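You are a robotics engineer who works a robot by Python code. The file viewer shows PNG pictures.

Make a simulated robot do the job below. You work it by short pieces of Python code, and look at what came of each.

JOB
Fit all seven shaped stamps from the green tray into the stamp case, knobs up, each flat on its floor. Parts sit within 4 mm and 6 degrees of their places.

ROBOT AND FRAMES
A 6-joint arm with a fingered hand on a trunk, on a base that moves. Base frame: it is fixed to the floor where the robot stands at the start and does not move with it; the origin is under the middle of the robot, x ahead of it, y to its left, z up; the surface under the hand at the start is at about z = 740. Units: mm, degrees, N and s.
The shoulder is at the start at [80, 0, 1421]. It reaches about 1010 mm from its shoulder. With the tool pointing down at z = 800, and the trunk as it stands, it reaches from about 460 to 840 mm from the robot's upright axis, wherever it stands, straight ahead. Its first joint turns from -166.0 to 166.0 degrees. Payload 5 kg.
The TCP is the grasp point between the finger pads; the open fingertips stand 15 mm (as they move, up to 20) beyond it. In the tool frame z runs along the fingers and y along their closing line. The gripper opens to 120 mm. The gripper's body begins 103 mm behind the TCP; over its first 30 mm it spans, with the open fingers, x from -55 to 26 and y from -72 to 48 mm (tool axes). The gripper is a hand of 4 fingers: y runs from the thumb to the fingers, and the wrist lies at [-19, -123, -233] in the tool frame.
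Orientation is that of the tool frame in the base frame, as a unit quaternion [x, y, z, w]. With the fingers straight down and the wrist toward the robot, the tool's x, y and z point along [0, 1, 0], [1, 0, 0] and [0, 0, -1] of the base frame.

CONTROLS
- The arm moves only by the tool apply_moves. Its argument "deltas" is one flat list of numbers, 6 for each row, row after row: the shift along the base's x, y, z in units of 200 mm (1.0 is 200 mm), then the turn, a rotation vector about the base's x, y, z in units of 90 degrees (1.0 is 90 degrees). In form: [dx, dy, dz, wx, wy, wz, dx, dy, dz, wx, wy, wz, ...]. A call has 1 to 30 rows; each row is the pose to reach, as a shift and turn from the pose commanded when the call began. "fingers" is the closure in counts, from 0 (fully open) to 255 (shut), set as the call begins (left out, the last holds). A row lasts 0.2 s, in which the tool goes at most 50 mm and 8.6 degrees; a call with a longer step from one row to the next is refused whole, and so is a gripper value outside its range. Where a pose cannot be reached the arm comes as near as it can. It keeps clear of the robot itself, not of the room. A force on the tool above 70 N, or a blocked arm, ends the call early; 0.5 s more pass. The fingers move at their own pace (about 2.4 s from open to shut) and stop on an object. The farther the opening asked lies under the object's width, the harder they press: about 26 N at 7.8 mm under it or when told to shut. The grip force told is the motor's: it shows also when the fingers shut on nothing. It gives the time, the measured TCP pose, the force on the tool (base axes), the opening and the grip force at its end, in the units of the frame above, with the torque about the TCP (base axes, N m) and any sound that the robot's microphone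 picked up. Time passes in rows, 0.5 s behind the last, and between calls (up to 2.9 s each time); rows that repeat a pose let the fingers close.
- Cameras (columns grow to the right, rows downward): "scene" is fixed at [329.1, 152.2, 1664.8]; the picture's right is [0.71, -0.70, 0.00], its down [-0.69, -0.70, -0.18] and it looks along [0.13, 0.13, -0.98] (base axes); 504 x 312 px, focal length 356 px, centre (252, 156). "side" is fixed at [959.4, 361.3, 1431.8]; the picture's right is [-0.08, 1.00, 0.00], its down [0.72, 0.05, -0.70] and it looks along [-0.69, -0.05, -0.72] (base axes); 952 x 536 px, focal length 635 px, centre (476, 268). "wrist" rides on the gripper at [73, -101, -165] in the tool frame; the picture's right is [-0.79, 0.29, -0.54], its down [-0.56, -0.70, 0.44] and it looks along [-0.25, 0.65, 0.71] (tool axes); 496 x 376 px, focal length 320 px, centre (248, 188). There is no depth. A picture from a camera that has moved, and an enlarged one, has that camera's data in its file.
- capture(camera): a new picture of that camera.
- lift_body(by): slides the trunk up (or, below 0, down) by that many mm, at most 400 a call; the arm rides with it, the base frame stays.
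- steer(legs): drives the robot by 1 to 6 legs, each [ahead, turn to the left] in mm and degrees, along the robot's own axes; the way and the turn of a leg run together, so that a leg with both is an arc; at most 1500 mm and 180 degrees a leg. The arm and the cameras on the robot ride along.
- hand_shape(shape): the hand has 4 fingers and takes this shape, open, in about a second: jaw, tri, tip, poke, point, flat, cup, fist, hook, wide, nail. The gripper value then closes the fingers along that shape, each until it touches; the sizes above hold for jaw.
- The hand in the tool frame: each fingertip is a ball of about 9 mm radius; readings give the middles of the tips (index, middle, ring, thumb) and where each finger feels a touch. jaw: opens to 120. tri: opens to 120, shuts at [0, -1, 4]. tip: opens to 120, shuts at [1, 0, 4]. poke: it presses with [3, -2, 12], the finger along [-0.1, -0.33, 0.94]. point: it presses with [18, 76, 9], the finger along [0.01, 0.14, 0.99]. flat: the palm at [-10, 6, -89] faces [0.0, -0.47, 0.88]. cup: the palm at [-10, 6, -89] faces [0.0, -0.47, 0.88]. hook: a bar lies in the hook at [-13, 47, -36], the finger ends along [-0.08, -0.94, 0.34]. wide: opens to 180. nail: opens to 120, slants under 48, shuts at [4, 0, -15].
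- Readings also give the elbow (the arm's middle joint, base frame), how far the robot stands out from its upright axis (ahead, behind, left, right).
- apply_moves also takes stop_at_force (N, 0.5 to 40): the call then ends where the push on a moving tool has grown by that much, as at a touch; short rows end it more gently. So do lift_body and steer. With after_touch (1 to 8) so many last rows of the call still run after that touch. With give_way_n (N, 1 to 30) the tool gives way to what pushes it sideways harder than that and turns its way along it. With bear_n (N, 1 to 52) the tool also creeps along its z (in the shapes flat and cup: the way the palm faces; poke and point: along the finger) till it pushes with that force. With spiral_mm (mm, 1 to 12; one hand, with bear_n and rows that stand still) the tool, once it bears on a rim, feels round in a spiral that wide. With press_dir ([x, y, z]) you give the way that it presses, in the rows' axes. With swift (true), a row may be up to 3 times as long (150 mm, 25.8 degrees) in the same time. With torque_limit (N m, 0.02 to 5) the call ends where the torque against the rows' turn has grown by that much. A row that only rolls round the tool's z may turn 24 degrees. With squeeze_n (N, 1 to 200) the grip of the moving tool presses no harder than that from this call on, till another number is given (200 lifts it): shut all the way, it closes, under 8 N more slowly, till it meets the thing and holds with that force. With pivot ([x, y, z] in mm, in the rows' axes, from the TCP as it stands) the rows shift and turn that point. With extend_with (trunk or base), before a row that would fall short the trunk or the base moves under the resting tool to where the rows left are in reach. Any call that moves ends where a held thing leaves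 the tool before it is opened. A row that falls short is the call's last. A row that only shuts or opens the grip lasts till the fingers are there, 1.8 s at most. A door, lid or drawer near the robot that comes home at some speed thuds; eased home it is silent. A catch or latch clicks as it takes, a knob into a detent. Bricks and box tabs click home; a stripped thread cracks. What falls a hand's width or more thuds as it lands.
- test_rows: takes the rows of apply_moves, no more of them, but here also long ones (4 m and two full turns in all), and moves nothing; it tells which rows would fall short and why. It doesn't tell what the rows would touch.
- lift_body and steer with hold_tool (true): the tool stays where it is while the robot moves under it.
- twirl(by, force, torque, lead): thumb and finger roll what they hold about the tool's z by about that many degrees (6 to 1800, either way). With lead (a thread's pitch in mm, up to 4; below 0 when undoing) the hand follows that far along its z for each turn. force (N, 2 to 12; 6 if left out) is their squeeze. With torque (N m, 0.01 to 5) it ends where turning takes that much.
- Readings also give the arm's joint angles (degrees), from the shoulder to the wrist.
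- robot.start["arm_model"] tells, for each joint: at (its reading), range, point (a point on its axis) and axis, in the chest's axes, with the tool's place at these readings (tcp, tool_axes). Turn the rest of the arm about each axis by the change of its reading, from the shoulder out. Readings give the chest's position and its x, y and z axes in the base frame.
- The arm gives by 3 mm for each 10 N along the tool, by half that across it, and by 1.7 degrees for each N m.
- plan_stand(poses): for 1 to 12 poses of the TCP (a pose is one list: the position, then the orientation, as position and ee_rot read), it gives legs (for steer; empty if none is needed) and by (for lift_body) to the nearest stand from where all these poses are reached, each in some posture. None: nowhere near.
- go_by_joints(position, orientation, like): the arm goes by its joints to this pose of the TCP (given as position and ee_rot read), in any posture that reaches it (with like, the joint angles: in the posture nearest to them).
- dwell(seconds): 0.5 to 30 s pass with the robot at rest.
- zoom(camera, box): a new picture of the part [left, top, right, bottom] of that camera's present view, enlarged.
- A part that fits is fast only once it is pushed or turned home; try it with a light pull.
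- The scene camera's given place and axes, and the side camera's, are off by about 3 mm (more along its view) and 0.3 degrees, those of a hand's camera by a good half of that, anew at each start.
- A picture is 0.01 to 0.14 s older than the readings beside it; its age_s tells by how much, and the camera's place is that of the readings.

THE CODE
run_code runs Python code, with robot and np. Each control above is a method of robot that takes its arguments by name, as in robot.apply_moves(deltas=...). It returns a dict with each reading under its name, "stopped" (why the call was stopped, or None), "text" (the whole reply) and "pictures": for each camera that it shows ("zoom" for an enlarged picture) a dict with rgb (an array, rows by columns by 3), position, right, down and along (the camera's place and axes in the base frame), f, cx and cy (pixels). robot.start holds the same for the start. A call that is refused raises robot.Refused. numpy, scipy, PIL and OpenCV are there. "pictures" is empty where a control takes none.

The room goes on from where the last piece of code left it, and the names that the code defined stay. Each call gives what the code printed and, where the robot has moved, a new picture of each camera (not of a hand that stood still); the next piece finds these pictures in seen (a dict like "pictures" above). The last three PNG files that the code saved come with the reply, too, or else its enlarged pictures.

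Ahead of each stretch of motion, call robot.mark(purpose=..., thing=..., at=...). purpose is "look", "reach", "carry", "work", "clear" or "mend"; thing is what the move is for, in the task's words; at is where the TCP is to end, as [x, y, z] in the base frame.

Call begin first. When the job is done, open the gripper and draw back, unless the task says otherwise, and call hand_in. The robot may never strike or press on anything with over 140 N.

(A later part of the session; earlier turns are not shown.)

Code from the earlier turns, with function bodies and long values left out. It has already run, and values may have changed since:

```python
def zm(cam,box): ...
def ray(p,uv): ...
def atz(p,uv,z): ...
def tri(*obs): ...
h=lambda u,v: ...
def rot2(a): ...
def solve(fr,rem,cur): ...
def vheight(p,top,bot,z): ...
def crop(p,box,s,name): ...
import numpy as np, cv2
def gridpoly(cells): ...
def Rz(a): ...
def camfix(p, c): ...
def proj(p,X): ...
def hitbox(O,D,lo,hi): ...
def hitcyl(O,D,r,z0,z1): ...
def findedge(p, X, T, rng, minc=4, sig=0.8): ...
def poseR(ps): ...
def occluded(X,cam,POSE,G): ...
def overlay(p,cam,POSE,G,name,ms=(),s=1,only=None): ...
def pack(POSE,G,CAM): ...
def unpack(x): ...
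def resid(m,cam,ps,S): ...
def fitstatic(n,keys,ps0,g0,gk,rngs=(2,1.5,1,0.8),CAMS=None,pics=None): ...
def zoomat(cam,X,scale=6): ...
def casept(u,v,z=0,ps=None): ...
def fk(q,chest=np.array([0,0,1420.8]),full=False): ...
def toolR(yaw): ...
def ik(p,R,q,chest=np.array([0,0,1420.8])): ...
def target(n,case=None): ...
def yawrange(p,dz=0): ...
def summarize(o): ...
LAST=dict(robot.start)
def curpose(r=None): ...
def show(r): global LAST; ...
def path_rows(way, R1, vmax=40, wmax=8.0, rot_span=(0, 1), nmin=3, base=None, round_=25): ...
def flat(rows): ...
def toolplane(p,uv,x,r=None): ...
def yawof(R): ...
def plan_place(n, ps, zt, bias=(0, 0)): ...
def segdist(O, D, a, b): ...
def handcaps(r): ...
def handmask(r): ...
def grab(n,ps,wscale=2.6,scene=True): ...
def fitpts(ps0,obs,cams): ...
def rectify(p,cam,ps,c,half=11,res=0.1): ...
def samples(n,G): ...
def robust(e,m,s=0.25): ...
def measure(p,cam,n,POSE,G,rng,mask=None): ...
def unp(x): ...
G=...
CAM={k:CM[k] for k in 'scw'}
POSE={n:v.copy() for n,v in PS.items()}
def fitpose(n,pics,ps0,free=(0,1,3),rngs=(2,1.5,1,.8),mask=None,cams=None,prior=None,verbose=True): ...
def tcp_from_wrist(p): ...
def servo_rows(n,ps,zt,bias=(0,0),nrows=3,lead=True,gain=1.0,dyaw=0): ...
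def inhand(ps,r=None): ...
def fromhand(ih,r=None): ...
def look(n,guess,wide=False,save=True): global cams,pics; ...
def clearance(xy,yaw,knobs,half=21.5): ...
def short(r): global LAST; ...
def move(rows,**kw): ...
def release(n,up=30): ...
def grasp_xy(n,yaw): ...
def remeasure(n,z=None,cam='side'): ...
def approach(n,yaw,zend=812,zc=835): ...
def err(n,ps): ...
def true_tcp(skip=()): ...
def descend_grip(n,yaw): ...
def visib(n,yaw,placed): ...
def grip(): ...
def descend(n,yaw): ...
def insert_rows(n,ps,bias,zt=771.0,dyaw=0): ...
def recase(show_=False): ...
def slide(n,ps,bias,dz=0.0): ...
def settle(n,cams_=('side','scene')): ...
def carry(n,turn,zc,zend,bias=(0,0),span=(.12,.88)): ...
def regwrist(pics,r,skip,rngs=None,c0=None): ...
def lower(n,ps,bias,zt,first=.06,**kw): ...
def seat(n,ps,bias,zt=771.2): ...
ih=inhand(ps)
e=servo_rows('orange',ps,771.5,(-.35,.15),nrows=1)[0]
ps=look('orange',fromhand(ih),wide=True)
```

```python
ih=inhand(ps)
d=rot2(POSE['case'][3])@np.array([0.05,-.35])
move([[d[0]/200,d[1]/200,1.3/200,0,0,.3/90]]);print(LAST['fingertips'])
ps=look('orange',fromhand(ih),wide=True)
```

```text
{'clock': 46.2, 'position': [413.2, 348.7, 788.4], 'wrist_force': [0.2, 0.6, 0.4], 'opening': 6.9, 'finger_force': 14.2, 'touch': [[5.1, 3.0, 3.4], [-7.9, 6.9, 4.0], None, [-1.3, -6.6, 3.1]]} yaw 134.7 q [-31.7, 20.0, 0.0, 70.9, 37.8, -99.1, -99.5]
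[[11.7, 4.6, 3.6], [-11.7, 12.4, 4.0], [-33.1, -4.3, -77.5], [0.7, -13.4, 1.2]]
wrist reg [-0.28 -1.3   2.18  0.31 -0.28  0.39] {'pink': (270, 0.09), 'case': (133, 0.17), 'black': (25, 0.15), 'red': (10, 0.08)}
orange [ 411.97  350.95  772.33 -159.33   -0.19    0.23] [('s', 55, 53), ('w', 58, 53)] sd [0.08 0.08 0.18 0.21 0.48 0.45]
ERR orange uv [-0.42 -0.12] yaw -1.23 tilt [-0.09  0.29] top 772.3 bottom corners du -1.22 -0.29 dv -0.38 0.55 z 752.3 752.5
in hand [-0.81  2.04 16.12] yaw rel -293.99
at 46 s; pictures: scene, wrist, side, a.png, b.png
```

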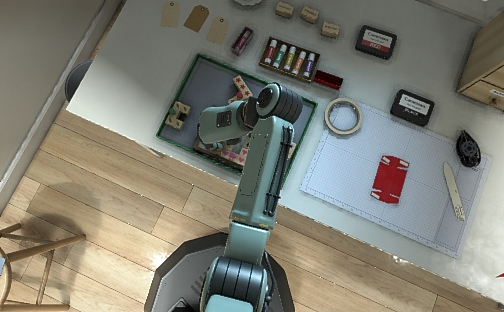

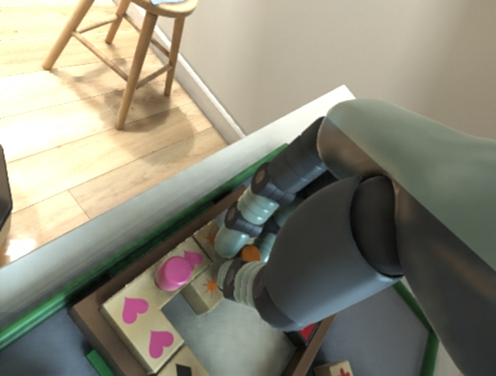

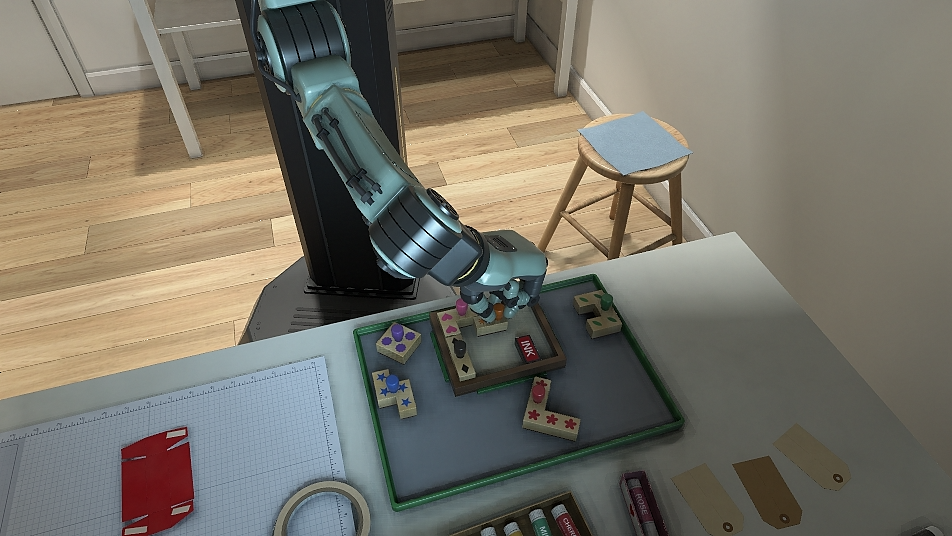

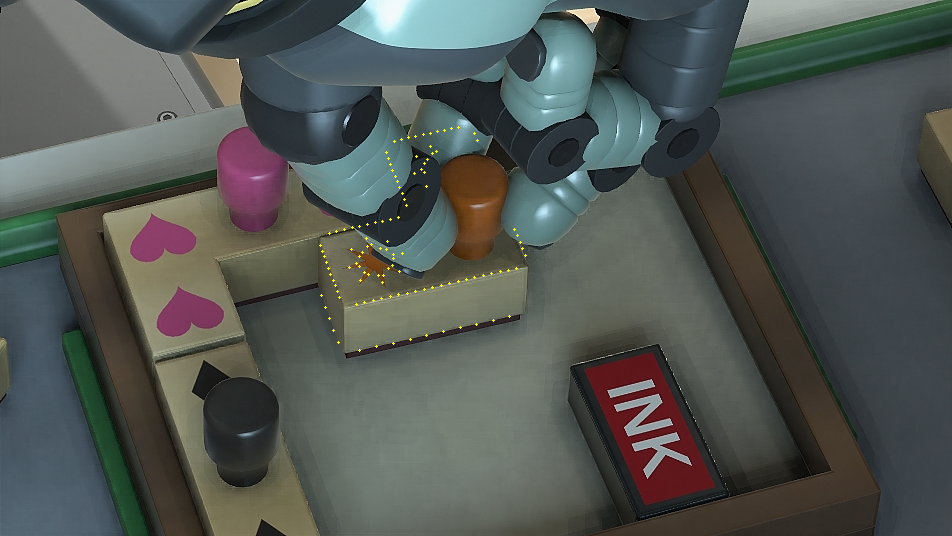

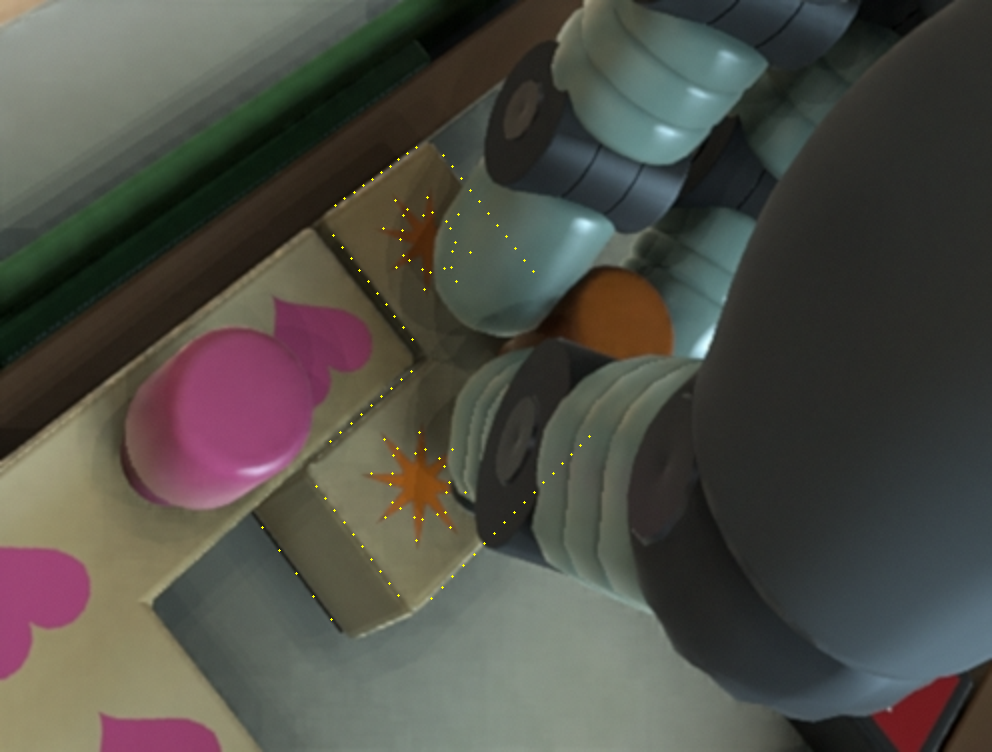

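```python
ih=inhand(ps)
d=rot2(POSE['case'][3])@np.array([0.0,.25])
move([[d[0]/200,d[1]/200,.4/200,0,0,1.3/90]]);print(LAST['fingertips'])
ps=look('orange',fromhand(ih),wide=True)
```

```text
{'clock': 46.5, 'position': [413.1, 348.7, 788.4], 'wrist_force': [0.1, 0.8, 0.9], 'opening': 6.9, 'finger_force': 14.0, 'touch': [[5.8, 3.6, 4.5], [-8.1, 7.3, 4.0], None, [-0.9, -6.4, 2.7]]} yaw 135.6 q [-31.8, 20.3, 0.0, 70.4, 37.8, -99.5, -100.3]
[[11.7, 4.6, 3.6], [-11.7, 12.4, 4.0], [-33.1, -4.3, -77.5], [0.7, -13.4, 1.2]]
wrist reg [ 1.17 -0.36  1.    0.35 -0.28  0.31] {'pink': (271, 0.11), 'case': (132, 0.22), 'black': (25, 0.22), 'red': (6, 0.07)}
orange [ 411.9   350.97  772.35 -159.07   -0.05    0.1 ] [('s', 55, 48), ('w', 55, 50)] sd [0.08 0.08 0.18 0.2  0.48 0.45]
ERR orange uv [-0.48 -0.08] yaw -0.97 tilt [-0.01  0.12] top 772.4 bottom corners du -1.07 -0.34 dv -0.26 0.46 z 752.3 752.4
in hand [-0.91  2.   16.1 ] yaw rel -294.71
at 47 s; pictures: scene, wrist, side, a.png, b.png
```

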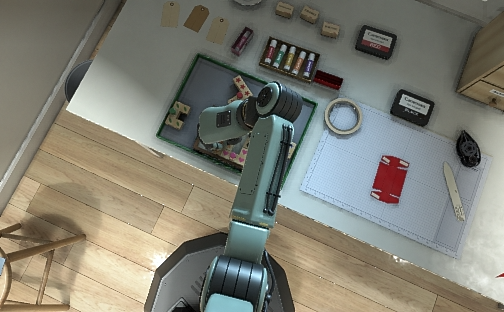

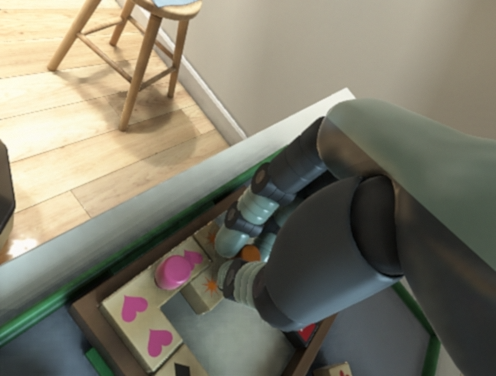

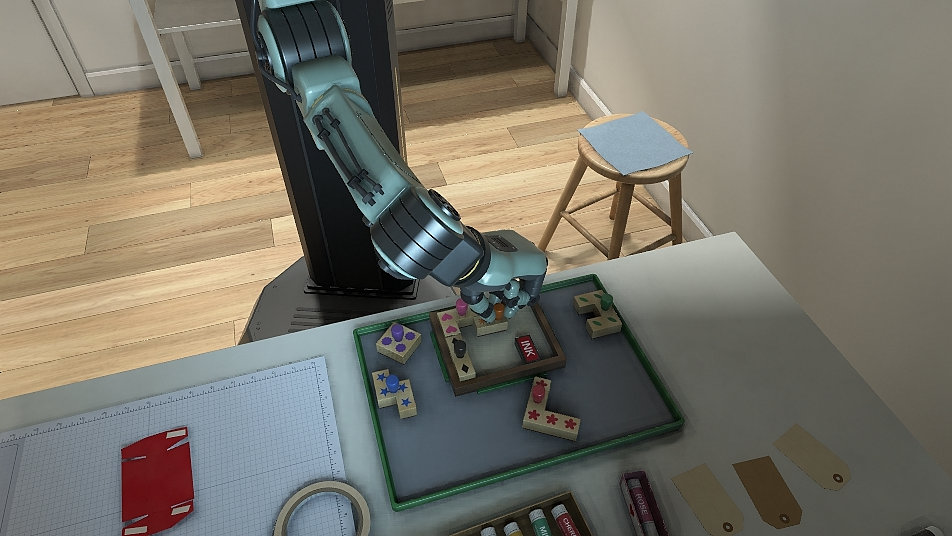

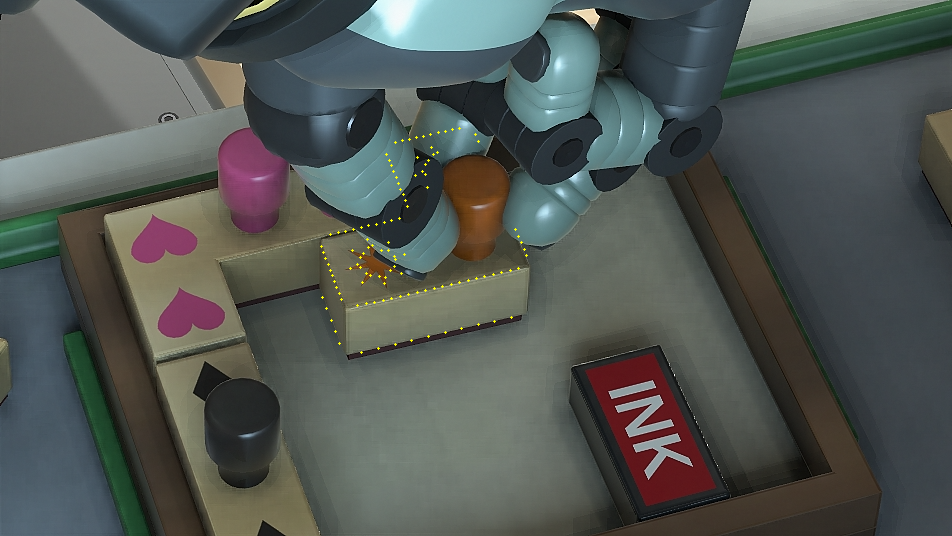

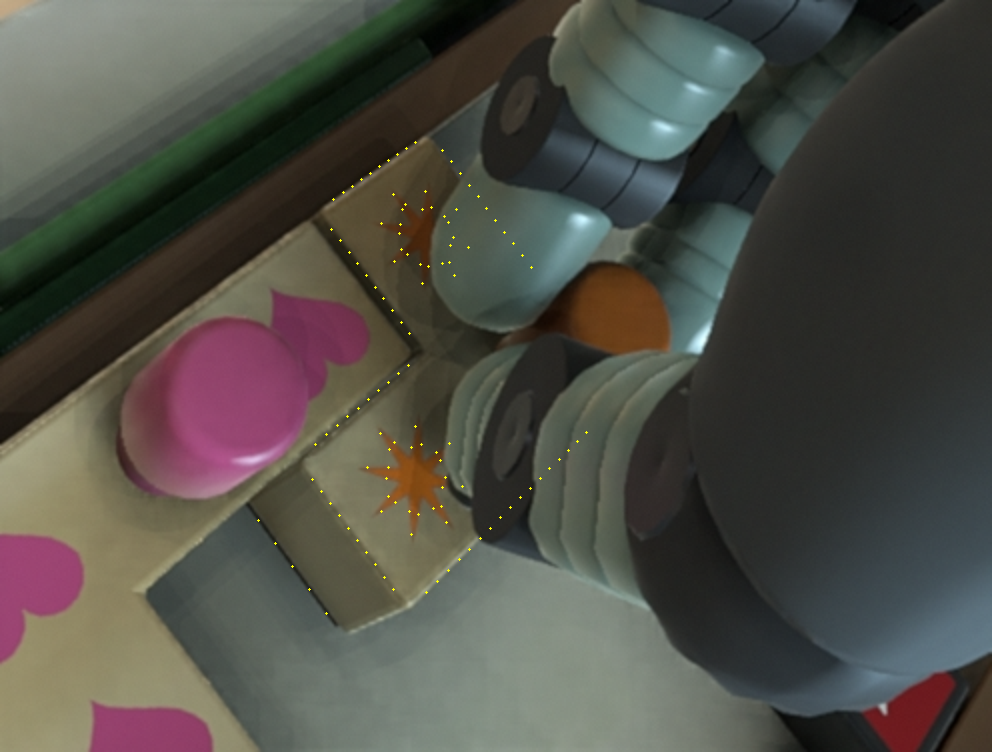

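```python
release('orange')
approach('blue',73,zc=832)
q,p=remeasure('blue');overlay(p,camfix(p,CAM['s']),POSE,G,'a.png',only=['blue'])
POSE['orange']=POSE['orange'][:4]
q,q2,pc=recase()
for n in('pink','black','orange'):settle(n)
p=zoomat('side',casept(0,0),4.5);overlay(p,camfix(p,CAM['s']),POSE,G,'b.png',s=2)
```

```text
{'clock': 48.9, 'position': [413.4, 349.4, 819.5], 'wrist_force': [1.0, 1.7, -0.7], 'opening': 25.9, 'finger_force': 0.1} yaw 135.8 q [-31.9, 20.0, 0.0, 76.0, 38.4, -103.6, -97.0]
{'clock': 51.7, 'position': [531.1, 227.3, 810.6], 'wrist_force': [-0.6, -0.1, -1.5], 'opening': 25.9, 'finger_force': 0.0} yaw 73.1 q [-13.5, 9.4, 0.0, 90.2, 31.7, -80.3, -59.6]
blue [531.44 228.7  765.7   20.33] [('s', 81, 74)] sd [0.06 0.07 0.18]
   change [-0.1  -0.01  0.   -0.  ]
case [436.76 349.24 765.    21.86] [('s0', 122, 89), ('s1', 152, 127), ('s2', 172, 119), ('s3', 180, 105)] sd [0.03 0.02 0.03]
ink [455.21 392.15 764.87  21.84] [('s', 60, 60)] sd [0.09 0.06 0.32]
case change uv [-0.06  0.05] -0.04367286677488735 ink [-0.11 -0.02]
pink [407.45 301.85 771.68  21.83   0.04  -0.23] [('s', 168, 138), ('c', 144, 116)] sd [0.03 0.03 0.06 0.07 0.19 0.18]
ERR pink uv [-0.92  0.01] yaw -0.07 tilt [-0.05 -0.23] top 771.7 bottom corners du -0.88 -0.8 dv -0.05 0.0 z 751.6 751.8
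ERR pink uv [-0.92  0.02] yaw -0.08 tilt [0. 0.] top 771.7 bottom corners du -0.96 -0.87 dv -0.03 0.03 z 751.7 751.7
black [477.45 305.95 771.68  21.81   0.03  -0.25] [('s', 102, 95), ('c', 93, 83)] sd [0.05 0.03 0.09 0.08 0.78 0.36]
ERR black uv [-0.45 -0.3 ] yaw -0.09 tilt [-0.06 -0.24] top 771.7 bottom corners du -0.38 -0.35 dv -0.37 -0.26 z 751.5 751.8
ERR black uv [-0.43 -0.3 ] yaw -0.07 tilt [0. 0.] top 771.7 bottom corners du -0.44 -0.42 dv -0.34 -0.26 z 751.7 751.7
orange [ 412.06  350.9   771.95 -158.83    0.43   -0.38] [('s', 115, 95), ('c', 111, 84)] sd [0.05 0.04 0.13 0.12 0.34 0.22]
ERR orange uv [-0.35 -0.2 ] yaw -0.73 tilt [ 0.26 -0.52] top 771.9 bottom corners du -0.58 -0.03 dv -0.24 0.31 z 751.6 752.1
ERR orange uv [-0.36 -0.16] yaw -0.71 tilt [0. 0.] top 771.7 bottom corners du -0.77 -0.23 dv -0.29 0.24 z 751.7 751.7
at 52 s; pictures: scene, wrist, side, a.png, b.png
```

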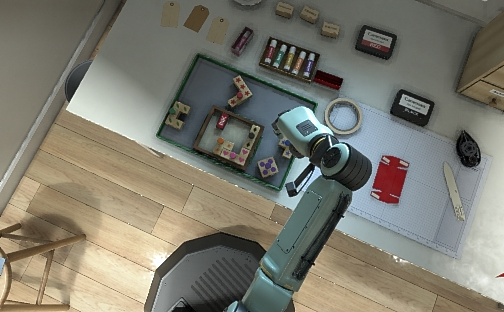

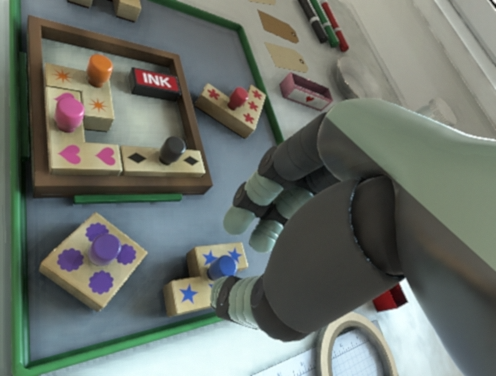

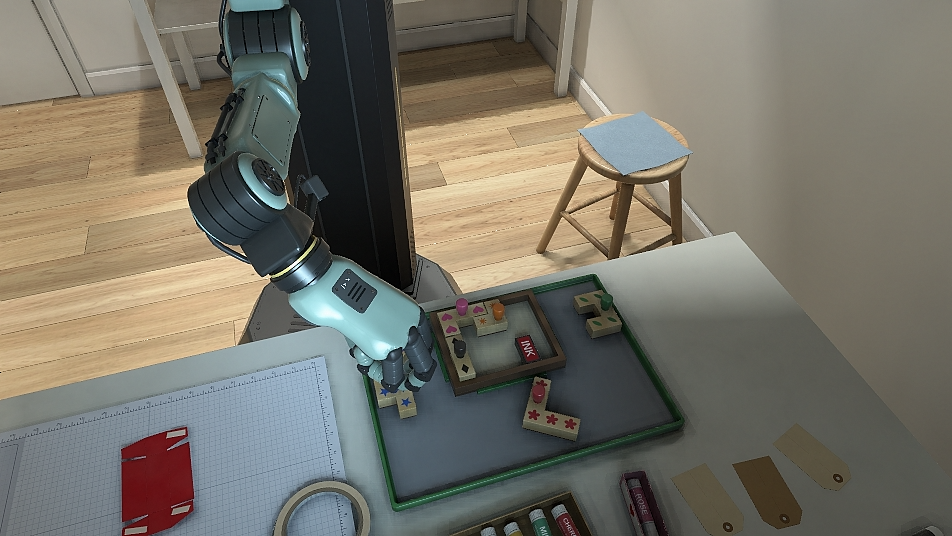

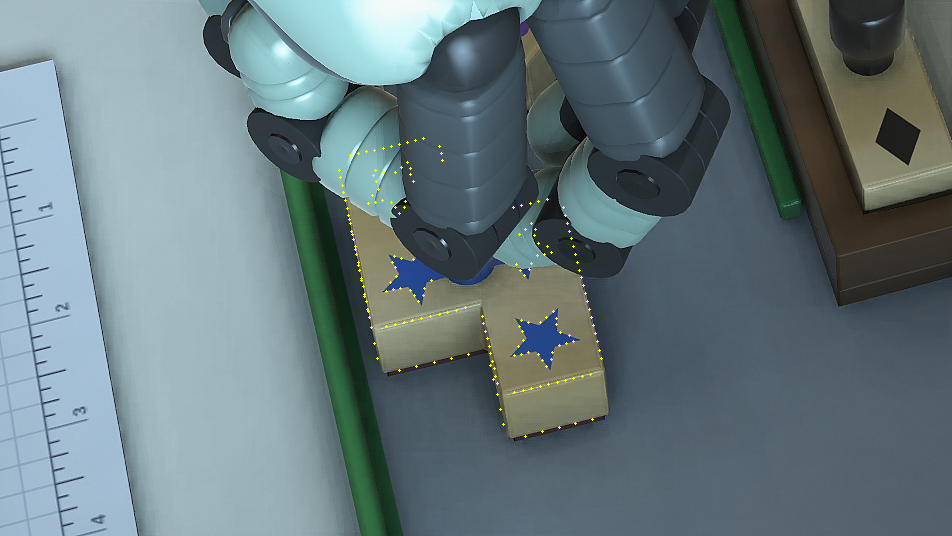

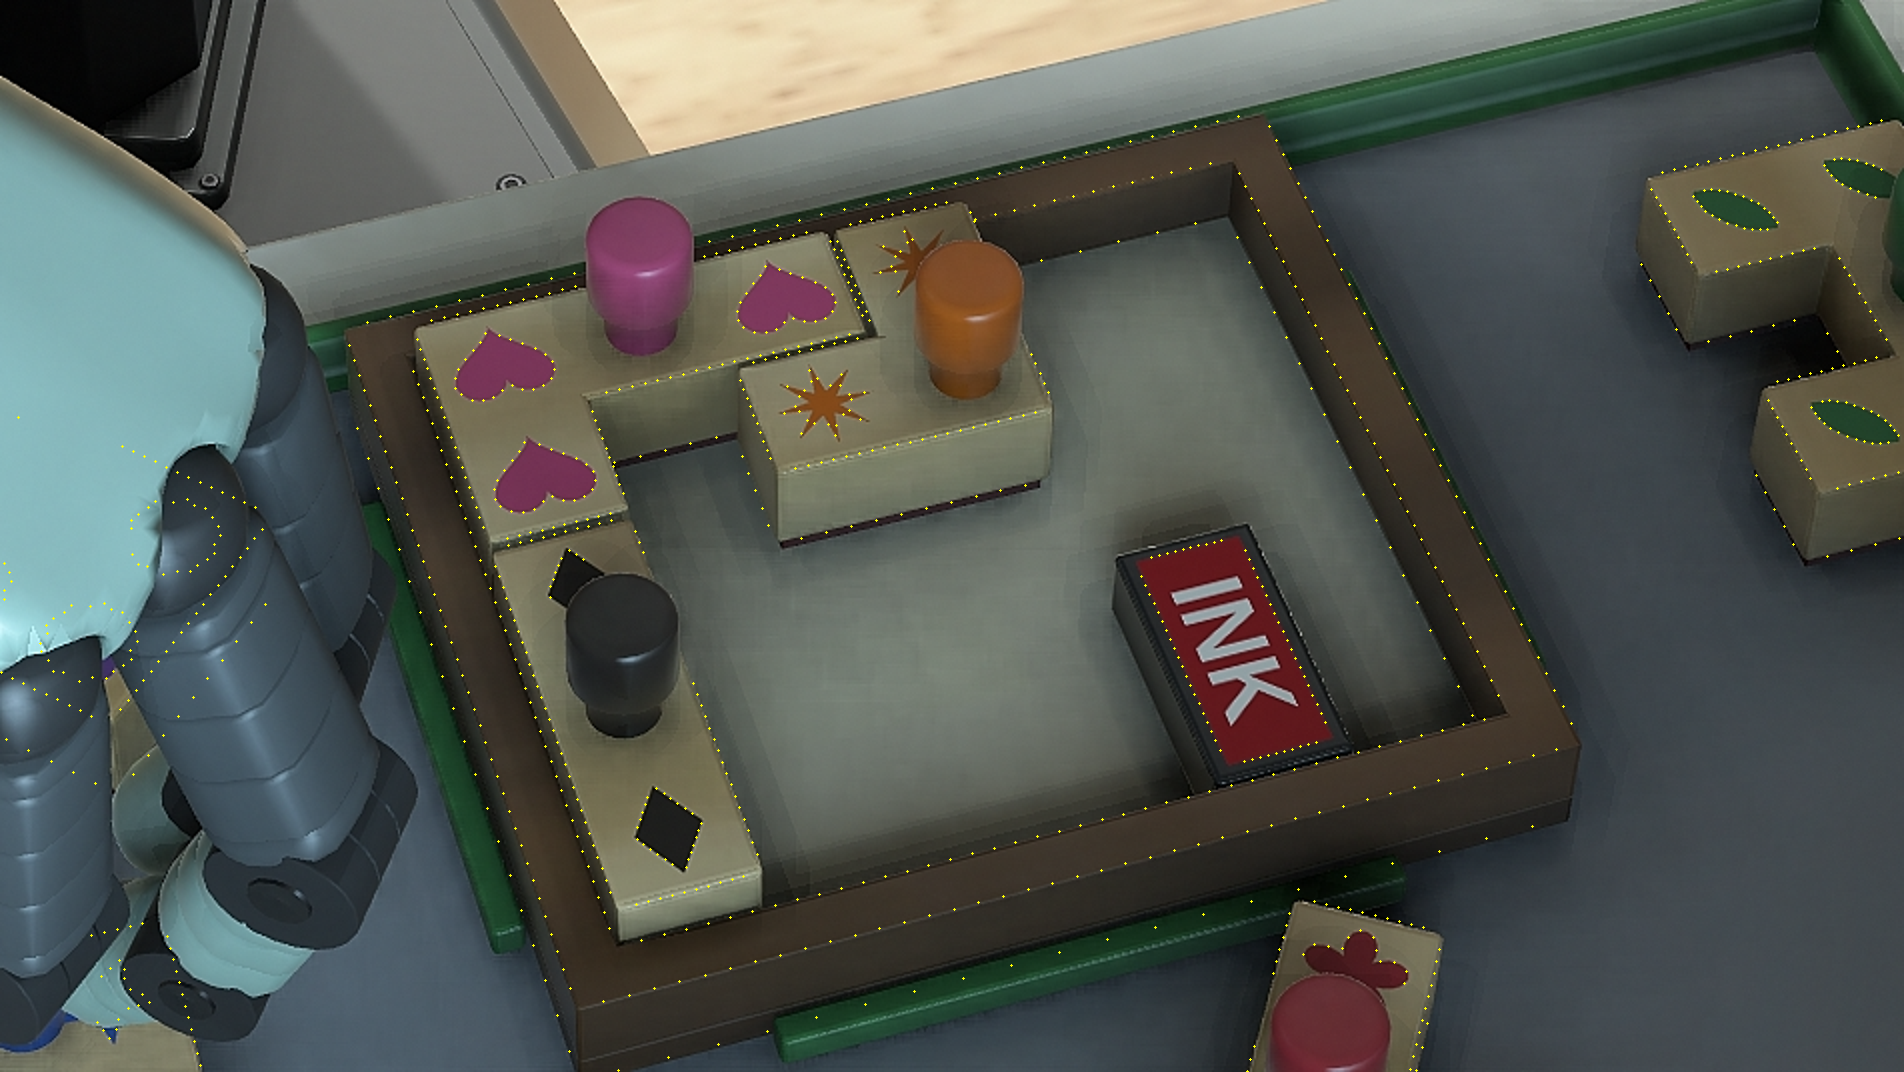

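```python
POSE['case']=np.array([436.79,349.23,765.,21.88]);POSE['ink']=q2
dd=descend('blue',73);print(dd)
assert dd<2.5
grip()
guess=carry('blue',1.5,846,797.5,bias=(1.3,0))
ps=look('blue',guess,wide=True)
```

```text
wrist reg [ 0.16 -1.34  1.69  0.03 -0.25  0.24] {'black': (177, 0.14), 'orange': (121, 0.12), 'pink': (138, 0.08), 'green': (27, 0.11), 'ink': (96, 0.09), 'case': (480, 0.16), 'red': (255, 0.09), 'purple': (248, 0.07), 'blue': (245, 0.07)}
tcp [531.01 227.9  811.18] read [531.1 227.3 810.6]
d [  0.44   0.52 -27.38]
{'clock': 52.7, 'position': [531.4, 227.8, 783.4], 'wrist_force': [0.5, -0.4, -0.1], 'opening': 25.9, 'finger_force': 0.1} yaw 73.1 q [-13.5, 9.3, 0.0, 85.8, 32.1, -76.5, -62.1]
blue [530.47 226.83 765.7   20.31] [('w', 82, 70)] sd [0.06 0.07 0.19]
2.160821489009814
{'clock': 54.4, 'position': [531.3, 227.7, 783.7], 'wrist_force': [-0.1, 0.0, 0.4], 'opening': 3.7, 'finger_force': 9.7, 'touch': [[6.5, 6.7, 5.3], [-6.8, 7.5, 5.0], None, [-0.5, -5.0, 4.1]]} yaw 73.1 q [-13.5, 9.3, 0.0, 85.9, 32.2, -76.5, -62.1]
[[12.4, 10.1, 5.0], [-11.0, 12.2, 5.2], [-33.0, -8.4, -71.7], [0.7, -13.0, 3.8]]
wrist reg [ 0.64 -1.91  0.73  0.04 -0.17  0.23] {'black': (247, 0.14), 'orange': (101, 0.11), 'pink': (189, 0.1), 'ink': (106, 0.09), 'case': (402, 0.2), 'red': (196, 0.1), 'purple': (276, 0.06), 'blue': (92, 0.31)}
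tcp [530.92 227.84 784.6 ] read [531.3 227.7 783.7]
to [446.1  329.11 816.4 ] turn 1.5438881506448467 ih [-0.3  1.  18.9]
{'clock': 56.8, 'position': [445.4, 329.6, 815.0], 'wrist_force': [-1.1, -0.1, 0.6], 'opening': 3.1, 'finger_force': 10.0, 'touch': [[5.2, 5.9, 5.0], [-7.0, 8.2, 4.3], None, [-0.8, -4.9, 4.0]]} yaw 74.6 q [-30.1, 4.1, 0.0, 97.6, 26.2, -75.1, -45.0]
10 [[11.0, 9.4, 4.6], [-11.0, 12.2, 5.2], [-33.1, -5.2, -77.6], [-0.2, -13.0, 3.9]]
wrist reg [-0.6  -0.6   1.63 -0.09 -0.04  0.22] {'black': (49, 0.09), 'orange': (228, 0.11), 'pink': (263, 0.07), 'ink': (68, 0.06), 'case': (281, 0.15), 'green': (381, 0.08)}
blue [445.5  330.67 797.74  20.88  -0.32   2.82] [('s', 101, 85), ('w', 62, 50)] sd [0.06 0.04 0.07 0.11 0.25 0.37]
ERR blue uv [1.17 1.53] yaw -1.00 tilt [0.76 2.74] top 797.7 bottom corners du -0.19 0.61 dv 1.24 2.36 z 776.2 779.3
in hand [ 0.08  1.04 17.27] yaw rel -53.72
at 57 s; pictures: scene, wrist, side, c.png, a.png, b.png
```

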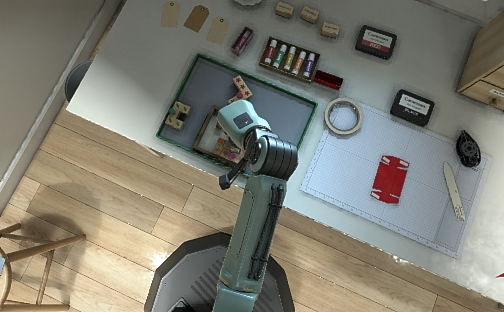

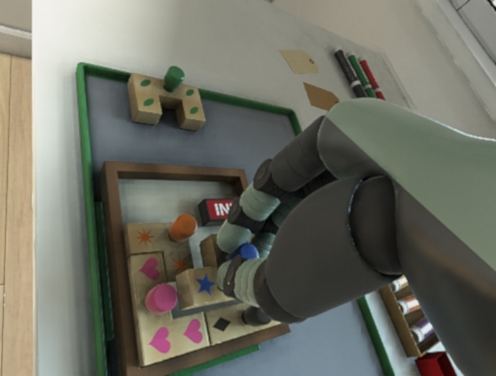

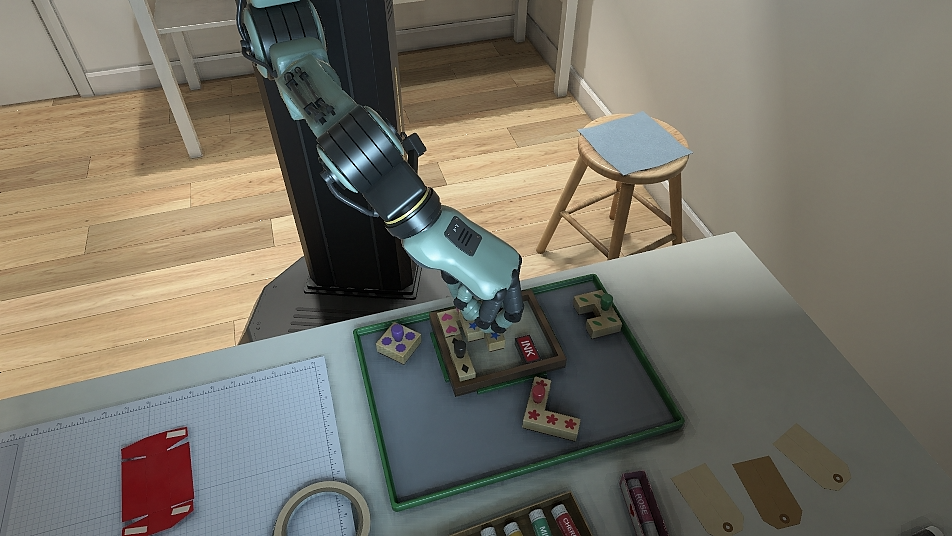

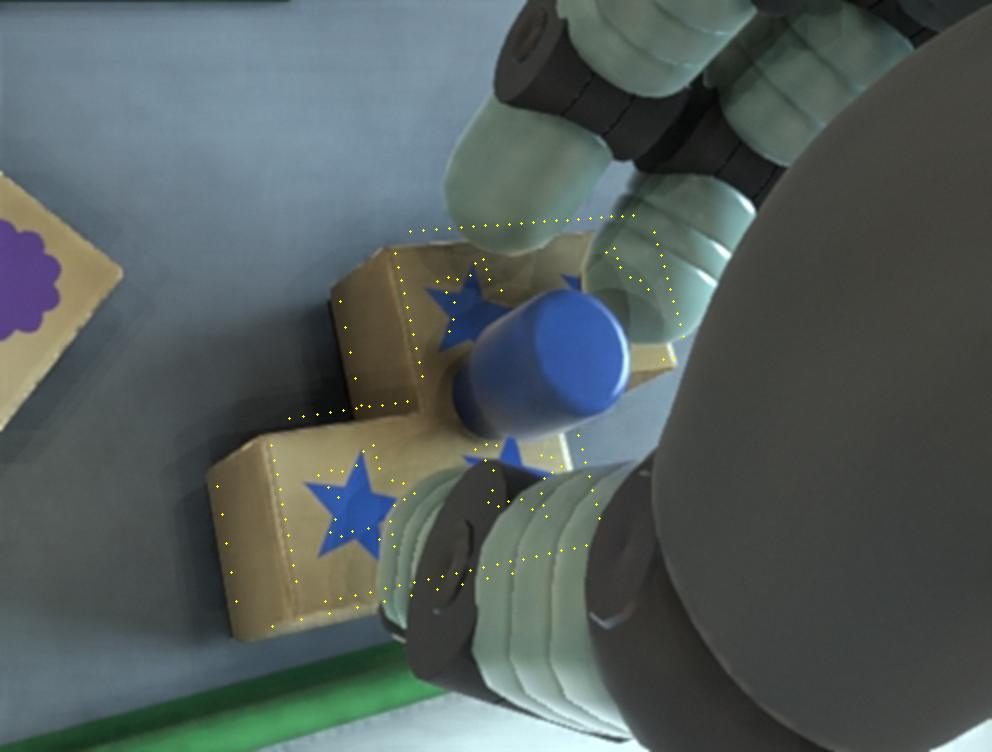

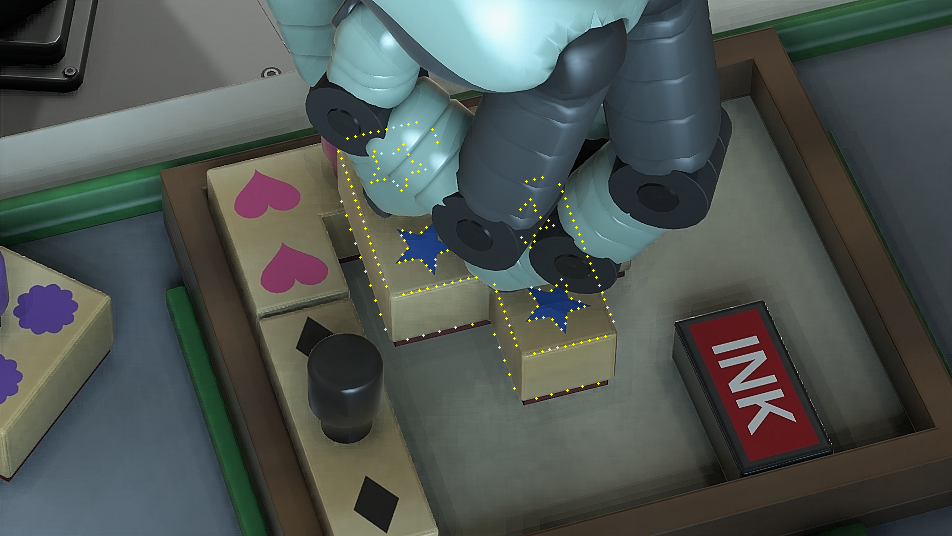

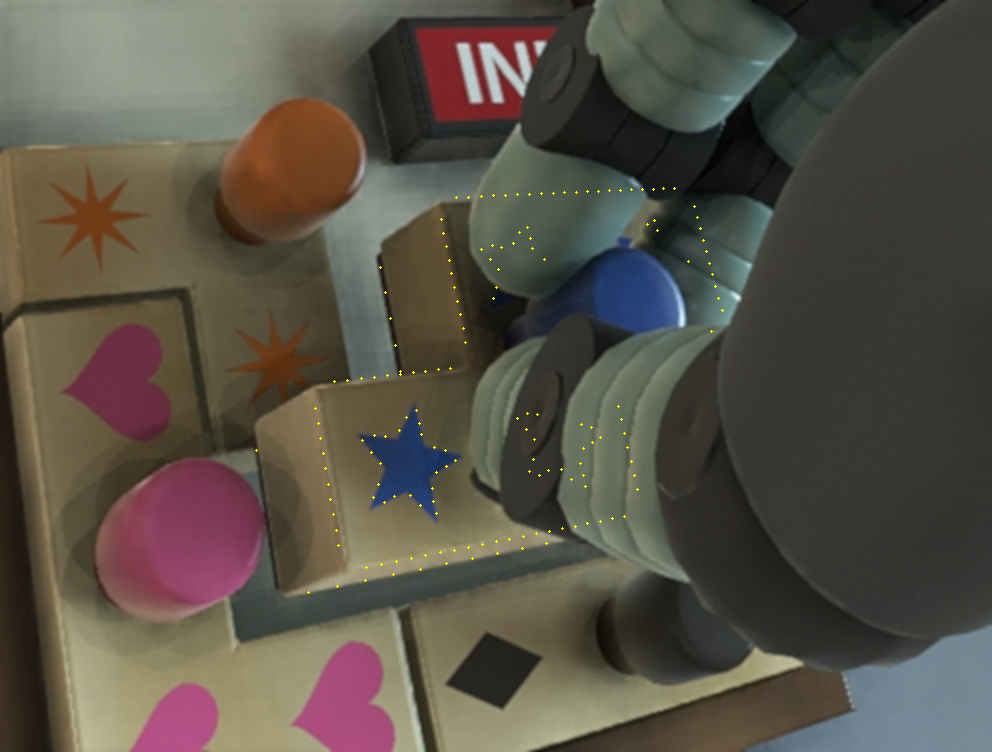

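```python
ih=inhand(ps)
move(servo_rows('blue',ps,793.3,bias=(1.0,-.1)));print(LAST['fingertips'])
ps=look('blue',fromhand(ih),wide=True)
```

```text
shift [-0.37 -1.69 -4.47] turn [ 0.34 -2.82  1.  ]
{'clock': 57.7, 'position': [445.3, 327.9, 810.7], 'wrist_force': [0.2, -0.1, -1.0], 'opening': 3.1, 'finger_force': 11.0, 'touch': [[4.6, 6.4, 4.9], [-7.4, 7.6, 5.0], None, [-0.4, -4.8, 3.7]]} yaw 75.5 q [-30.4, 2.5, 0.0, 98.3, 25.9, -72.3, -47.6]
[[11.0, 9.4, 4.6], [-11.0, 12.2, 5.2], [-33.1, -5.2, -77.6], [-0.2, -13.0, 3.9]]
wrist reg [-0.15 -1.96 -0.05  0.05 -0.07  0.28] {'black': (47, 0.11), 'orange': (231, 0.08), 'pink': (286, 0.06), 'ink': (70, 0.06), 'case': (286, 0.15), 'green': (363, 0.08)}
blue [446.04 329.02 792.43  21.83   0.02  -0.08] [('s', 111, 96), ('w', 62, 56)] sd [0.06 0.04 0.07 0.11 0.24 0.37]
ERR blue uv [ 1.05 -0.2 ] yaw -0.05 tilt [-0.01 -0.08] top 792.4 bottom corners du 1.06 1.1 dv -0.23 -0.17 z 772.4 772.5
in hand [ 0.3   0.92 18.29] yaw rel -53.71
at 58 s; pictures: scene, wrist, side, a.png, b.png
```

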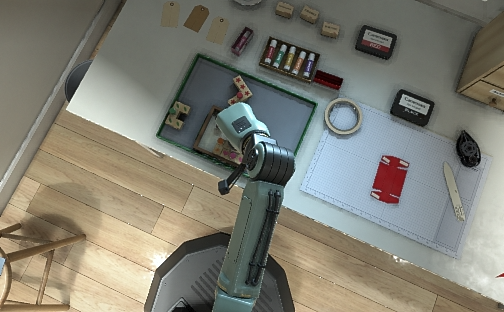

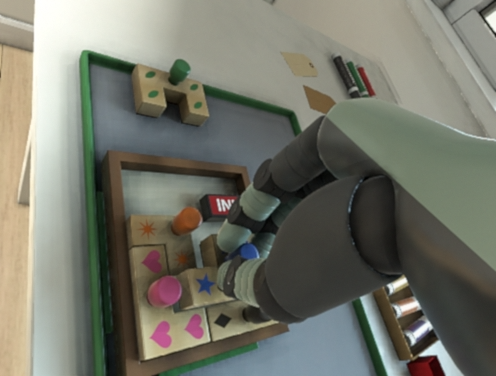

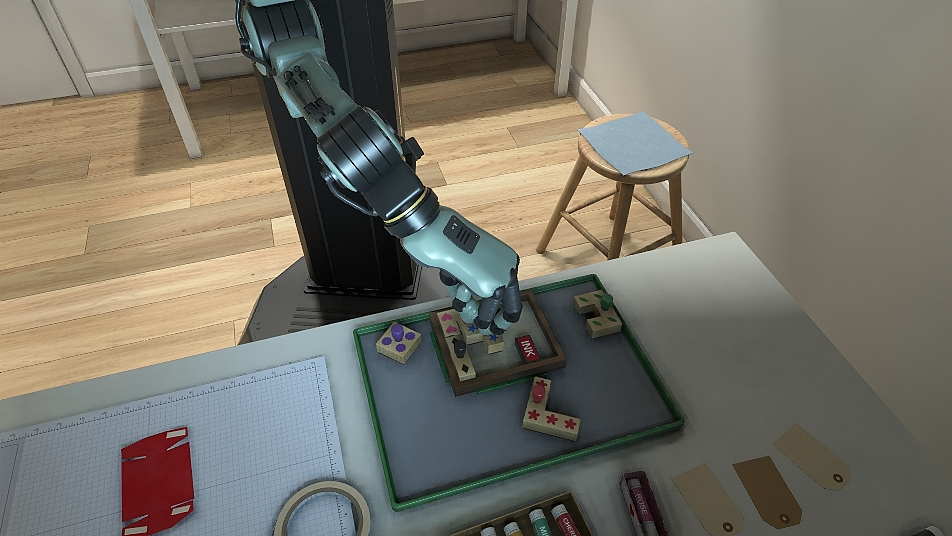

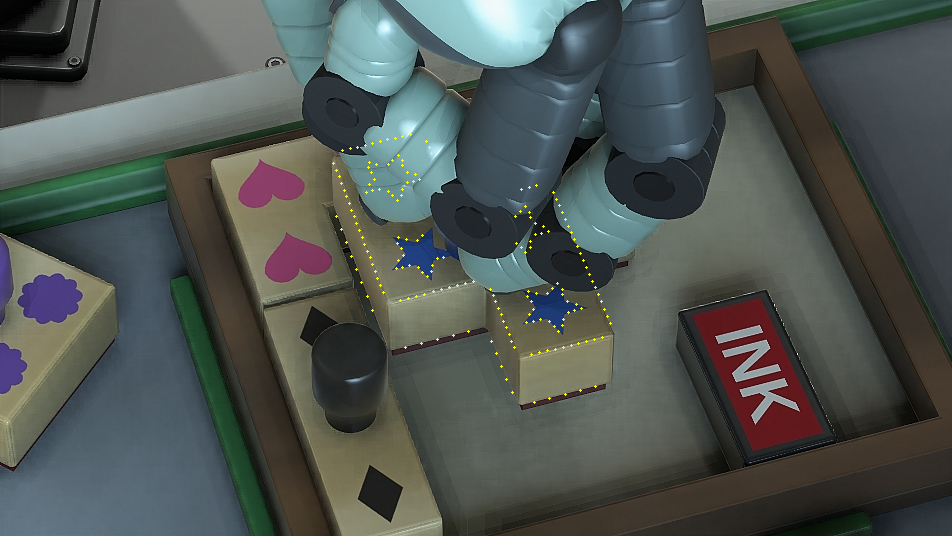

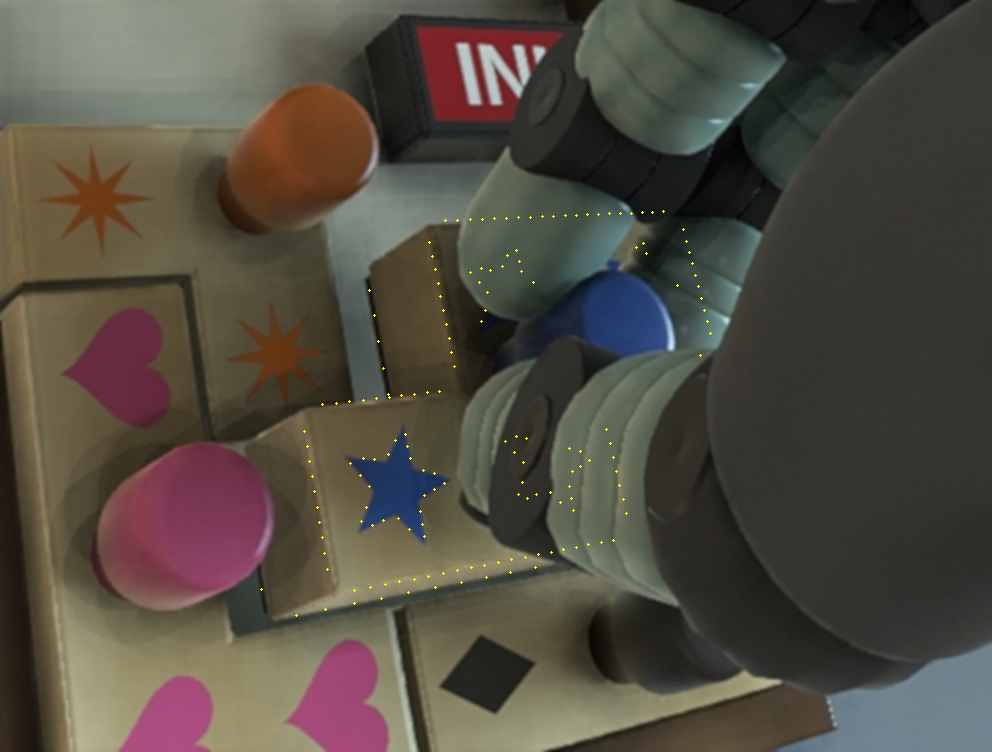

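```python
def sink(ps,zt,uv0=(0,0),uv1=(0,0),yaw=0,force=2.0):
    Rc=rot2(POSE['case'][3]);H=ps[2]-zt;rows=[]
    for dz in(1.0,2.5,4.5,7.5,11.5,15.5,H-1,H):
        if dz>H:continue
        f=np.clip((dz-4.5)/(H-4.5),0,1);d=Rc@(np.array(uv0)*(1-f)+np.array(uv1)*f)
        rows.append([d[0]/200,d[1]/200,-dz/200,0,0,yaw/90])
    return move(rows,stop_at_force=force)
ih=inhand(ps)
sink(ps,773.3,(0,.08),(-.9,.08));print(LAST['fingertips'])
ps=look('blue',fromhand(ih),wide=True)
```

```text
{'clock': 59.7, 'position': [445.1, 326.3, 791.9], 'wrist_force': [-0.4, 1.2, -0.6], 'opening': 4.0, 'finger_force': 10.5, 'touch': [[5.2, 5.4, 4.6], [-6.3, 7.8, 4.7], None, [-0.8, -5.1, 3.5]]} yaw 75.5 q [-30.3, 2.3, 0.0, 95.3, 26.4, -69.4, -49.0]
[[11.0, 9.4, 4.6], [-11.0, 12.2, 5.2], [-33.1, -5.2, -77.6], [-0.8, -12.8, 1.9]]
wrist reg [-1.21 -1.67  0.13 -0.05 -0.15  0.2 ] {'black': (33, 0.11), 'orange': (270, 0.07), 'pink': (303, 0.07), 'ink': (33, 0.07), 'case': (345, 0.14), 'green': (320, 0.07)}
blue [445.68 328.59 773.77  22.43  -0.46   0.22] [('s', 94, 83), ('w', 38, 33)] sd [0.1  0.05 0.09 0.16 0.32 0.53]
ERR blue uv [ 0.55 -0.47] yaw 0.55 tilt [-0.34  0.38] top 773.8 bottom corners du 0.21 0.63 dv -0.9 -0.27 z 753.4 754.1
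in hand [ 0.74  2.01 18.15] yaw rel -53.11
at 60 s; pictures: scene, wrist, side, a.png, b.png
```

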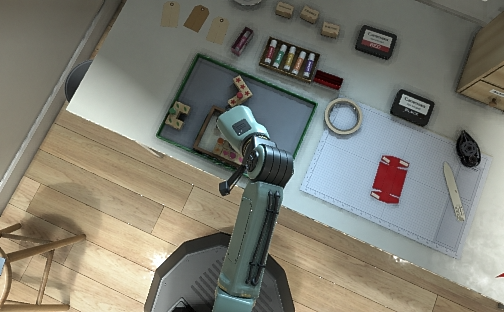

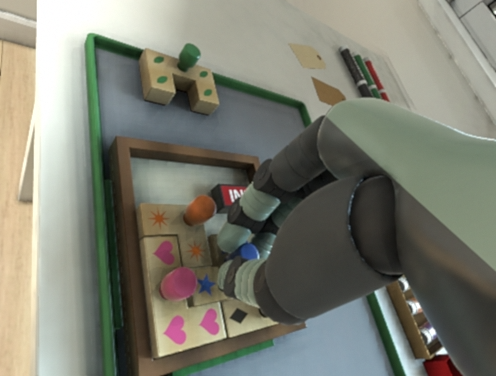

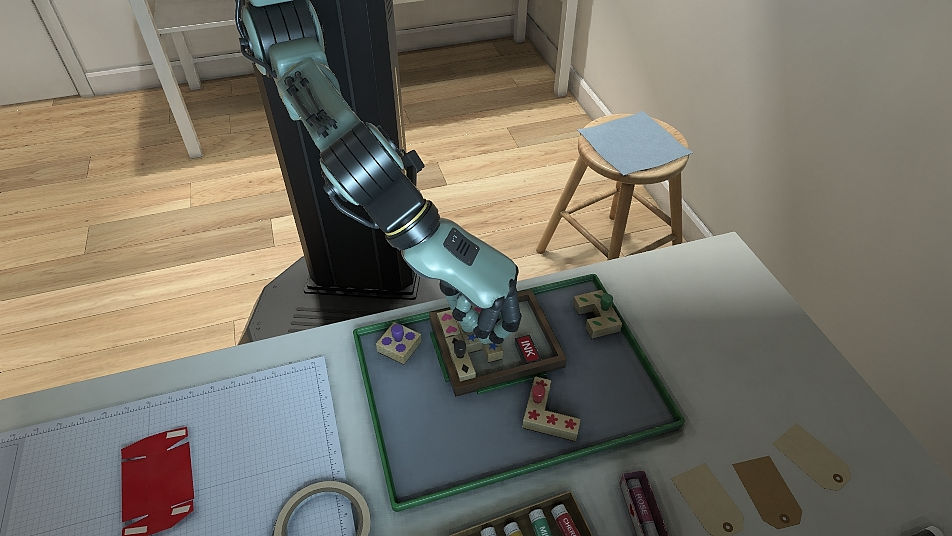

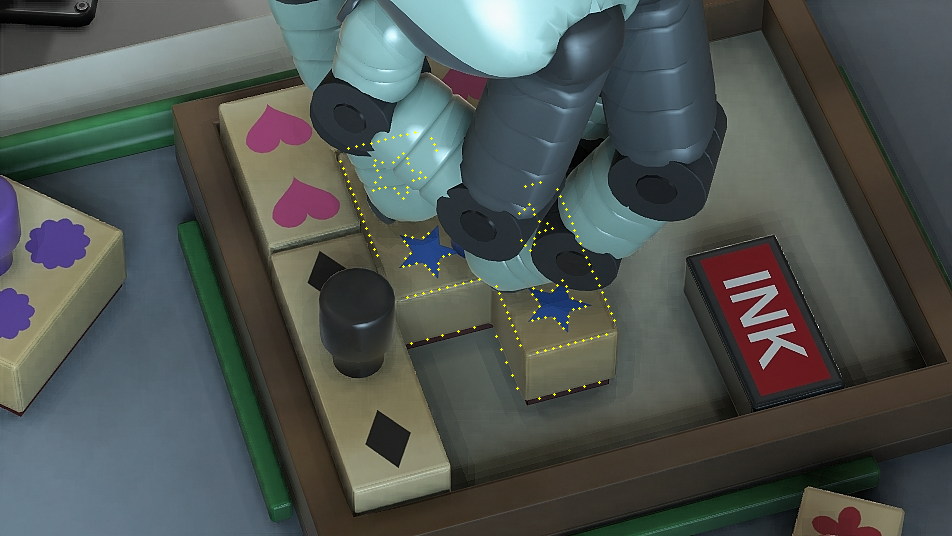

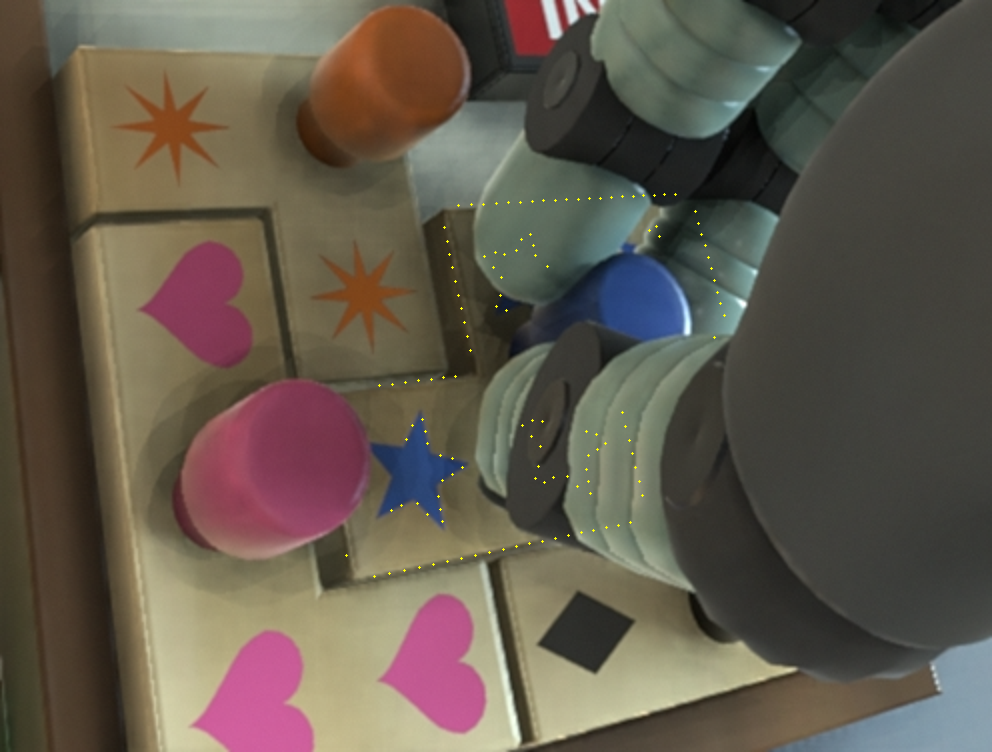

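```python
def seat(n,ps,bias,zt=771.6,tilt=False):
    e=servo_rows(n,ps,zt,bias,nrows=1)[0]
    if not tilt:
        T=target(n);e[:2]=(T[:2]+rot2(POSE['case'][3])@np.array(bias)-ps[:2])/200;e[3:5]=0
    return move([np.r_[e[:2],e[2]*.1,e[3:]],np.r_[e[:2],e[2]*.4,e[3:]],e],stop_at_force=2.5)
ih=inhand(ps)
seat('blue',ps,(-.85,-.1));print(LAST['fingertips'])
ps=look('blue',fromhand(ih),wide=True)
```

```text
shift [-1.53 -0.32 -2.19] turn [ 0.46 -0.23 -0.55]
{'clock': 60.7, 'position': [443.3, 327.3, 791.1], 'wrist_force': [0.1, -0.8, 0.7], 'opening': 3.9, 'finger_force': 10.2, 'touch': [[4.4, 6.0, 5.0], [-6.5, 7.7, 5.7], None, [-1.0, -5.4, 4.1]]} yaw 75.1 q [-30.6, 2.0, 0.0, 95.4, 26.1, -68.8, -48.4]
[[11.0, 9.4, 4.6], [-11.0, 12.2, 5.2], [-33.1, -5.2, -77.6], [-0.8, -12.8, 1.9]]
wrist reg [-0.08 -1.18  0.8  -0.06 -0.09  0.16] {'black': (29, 0.1), 'orange': (265, 0.16), 'pink': (301, 0.07), 'ink': (31, 0.02), 'case': (344, 0.15), 'green': (321, 0.07)}
blue [443.7  328.84 771.63  22.12  -0.43   0.  ] [('s', 98, 77), ('w', 32, 20)] sd [0.1  0.05 0.1  0.19 0.34 0.53]
ERR blue uv [-1.18  0.51] yaw 0.24 tilt [-0.4   0.16] top 771.6 bottom corners du -1.33 -1.15 dv 0.23 0.51 z 751.4 751.9
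in hand [ 0.78  1.18 19.48] yaw rel -52.95
at 61 s; pictures: scene, wrist, side, a.png, b.png
```

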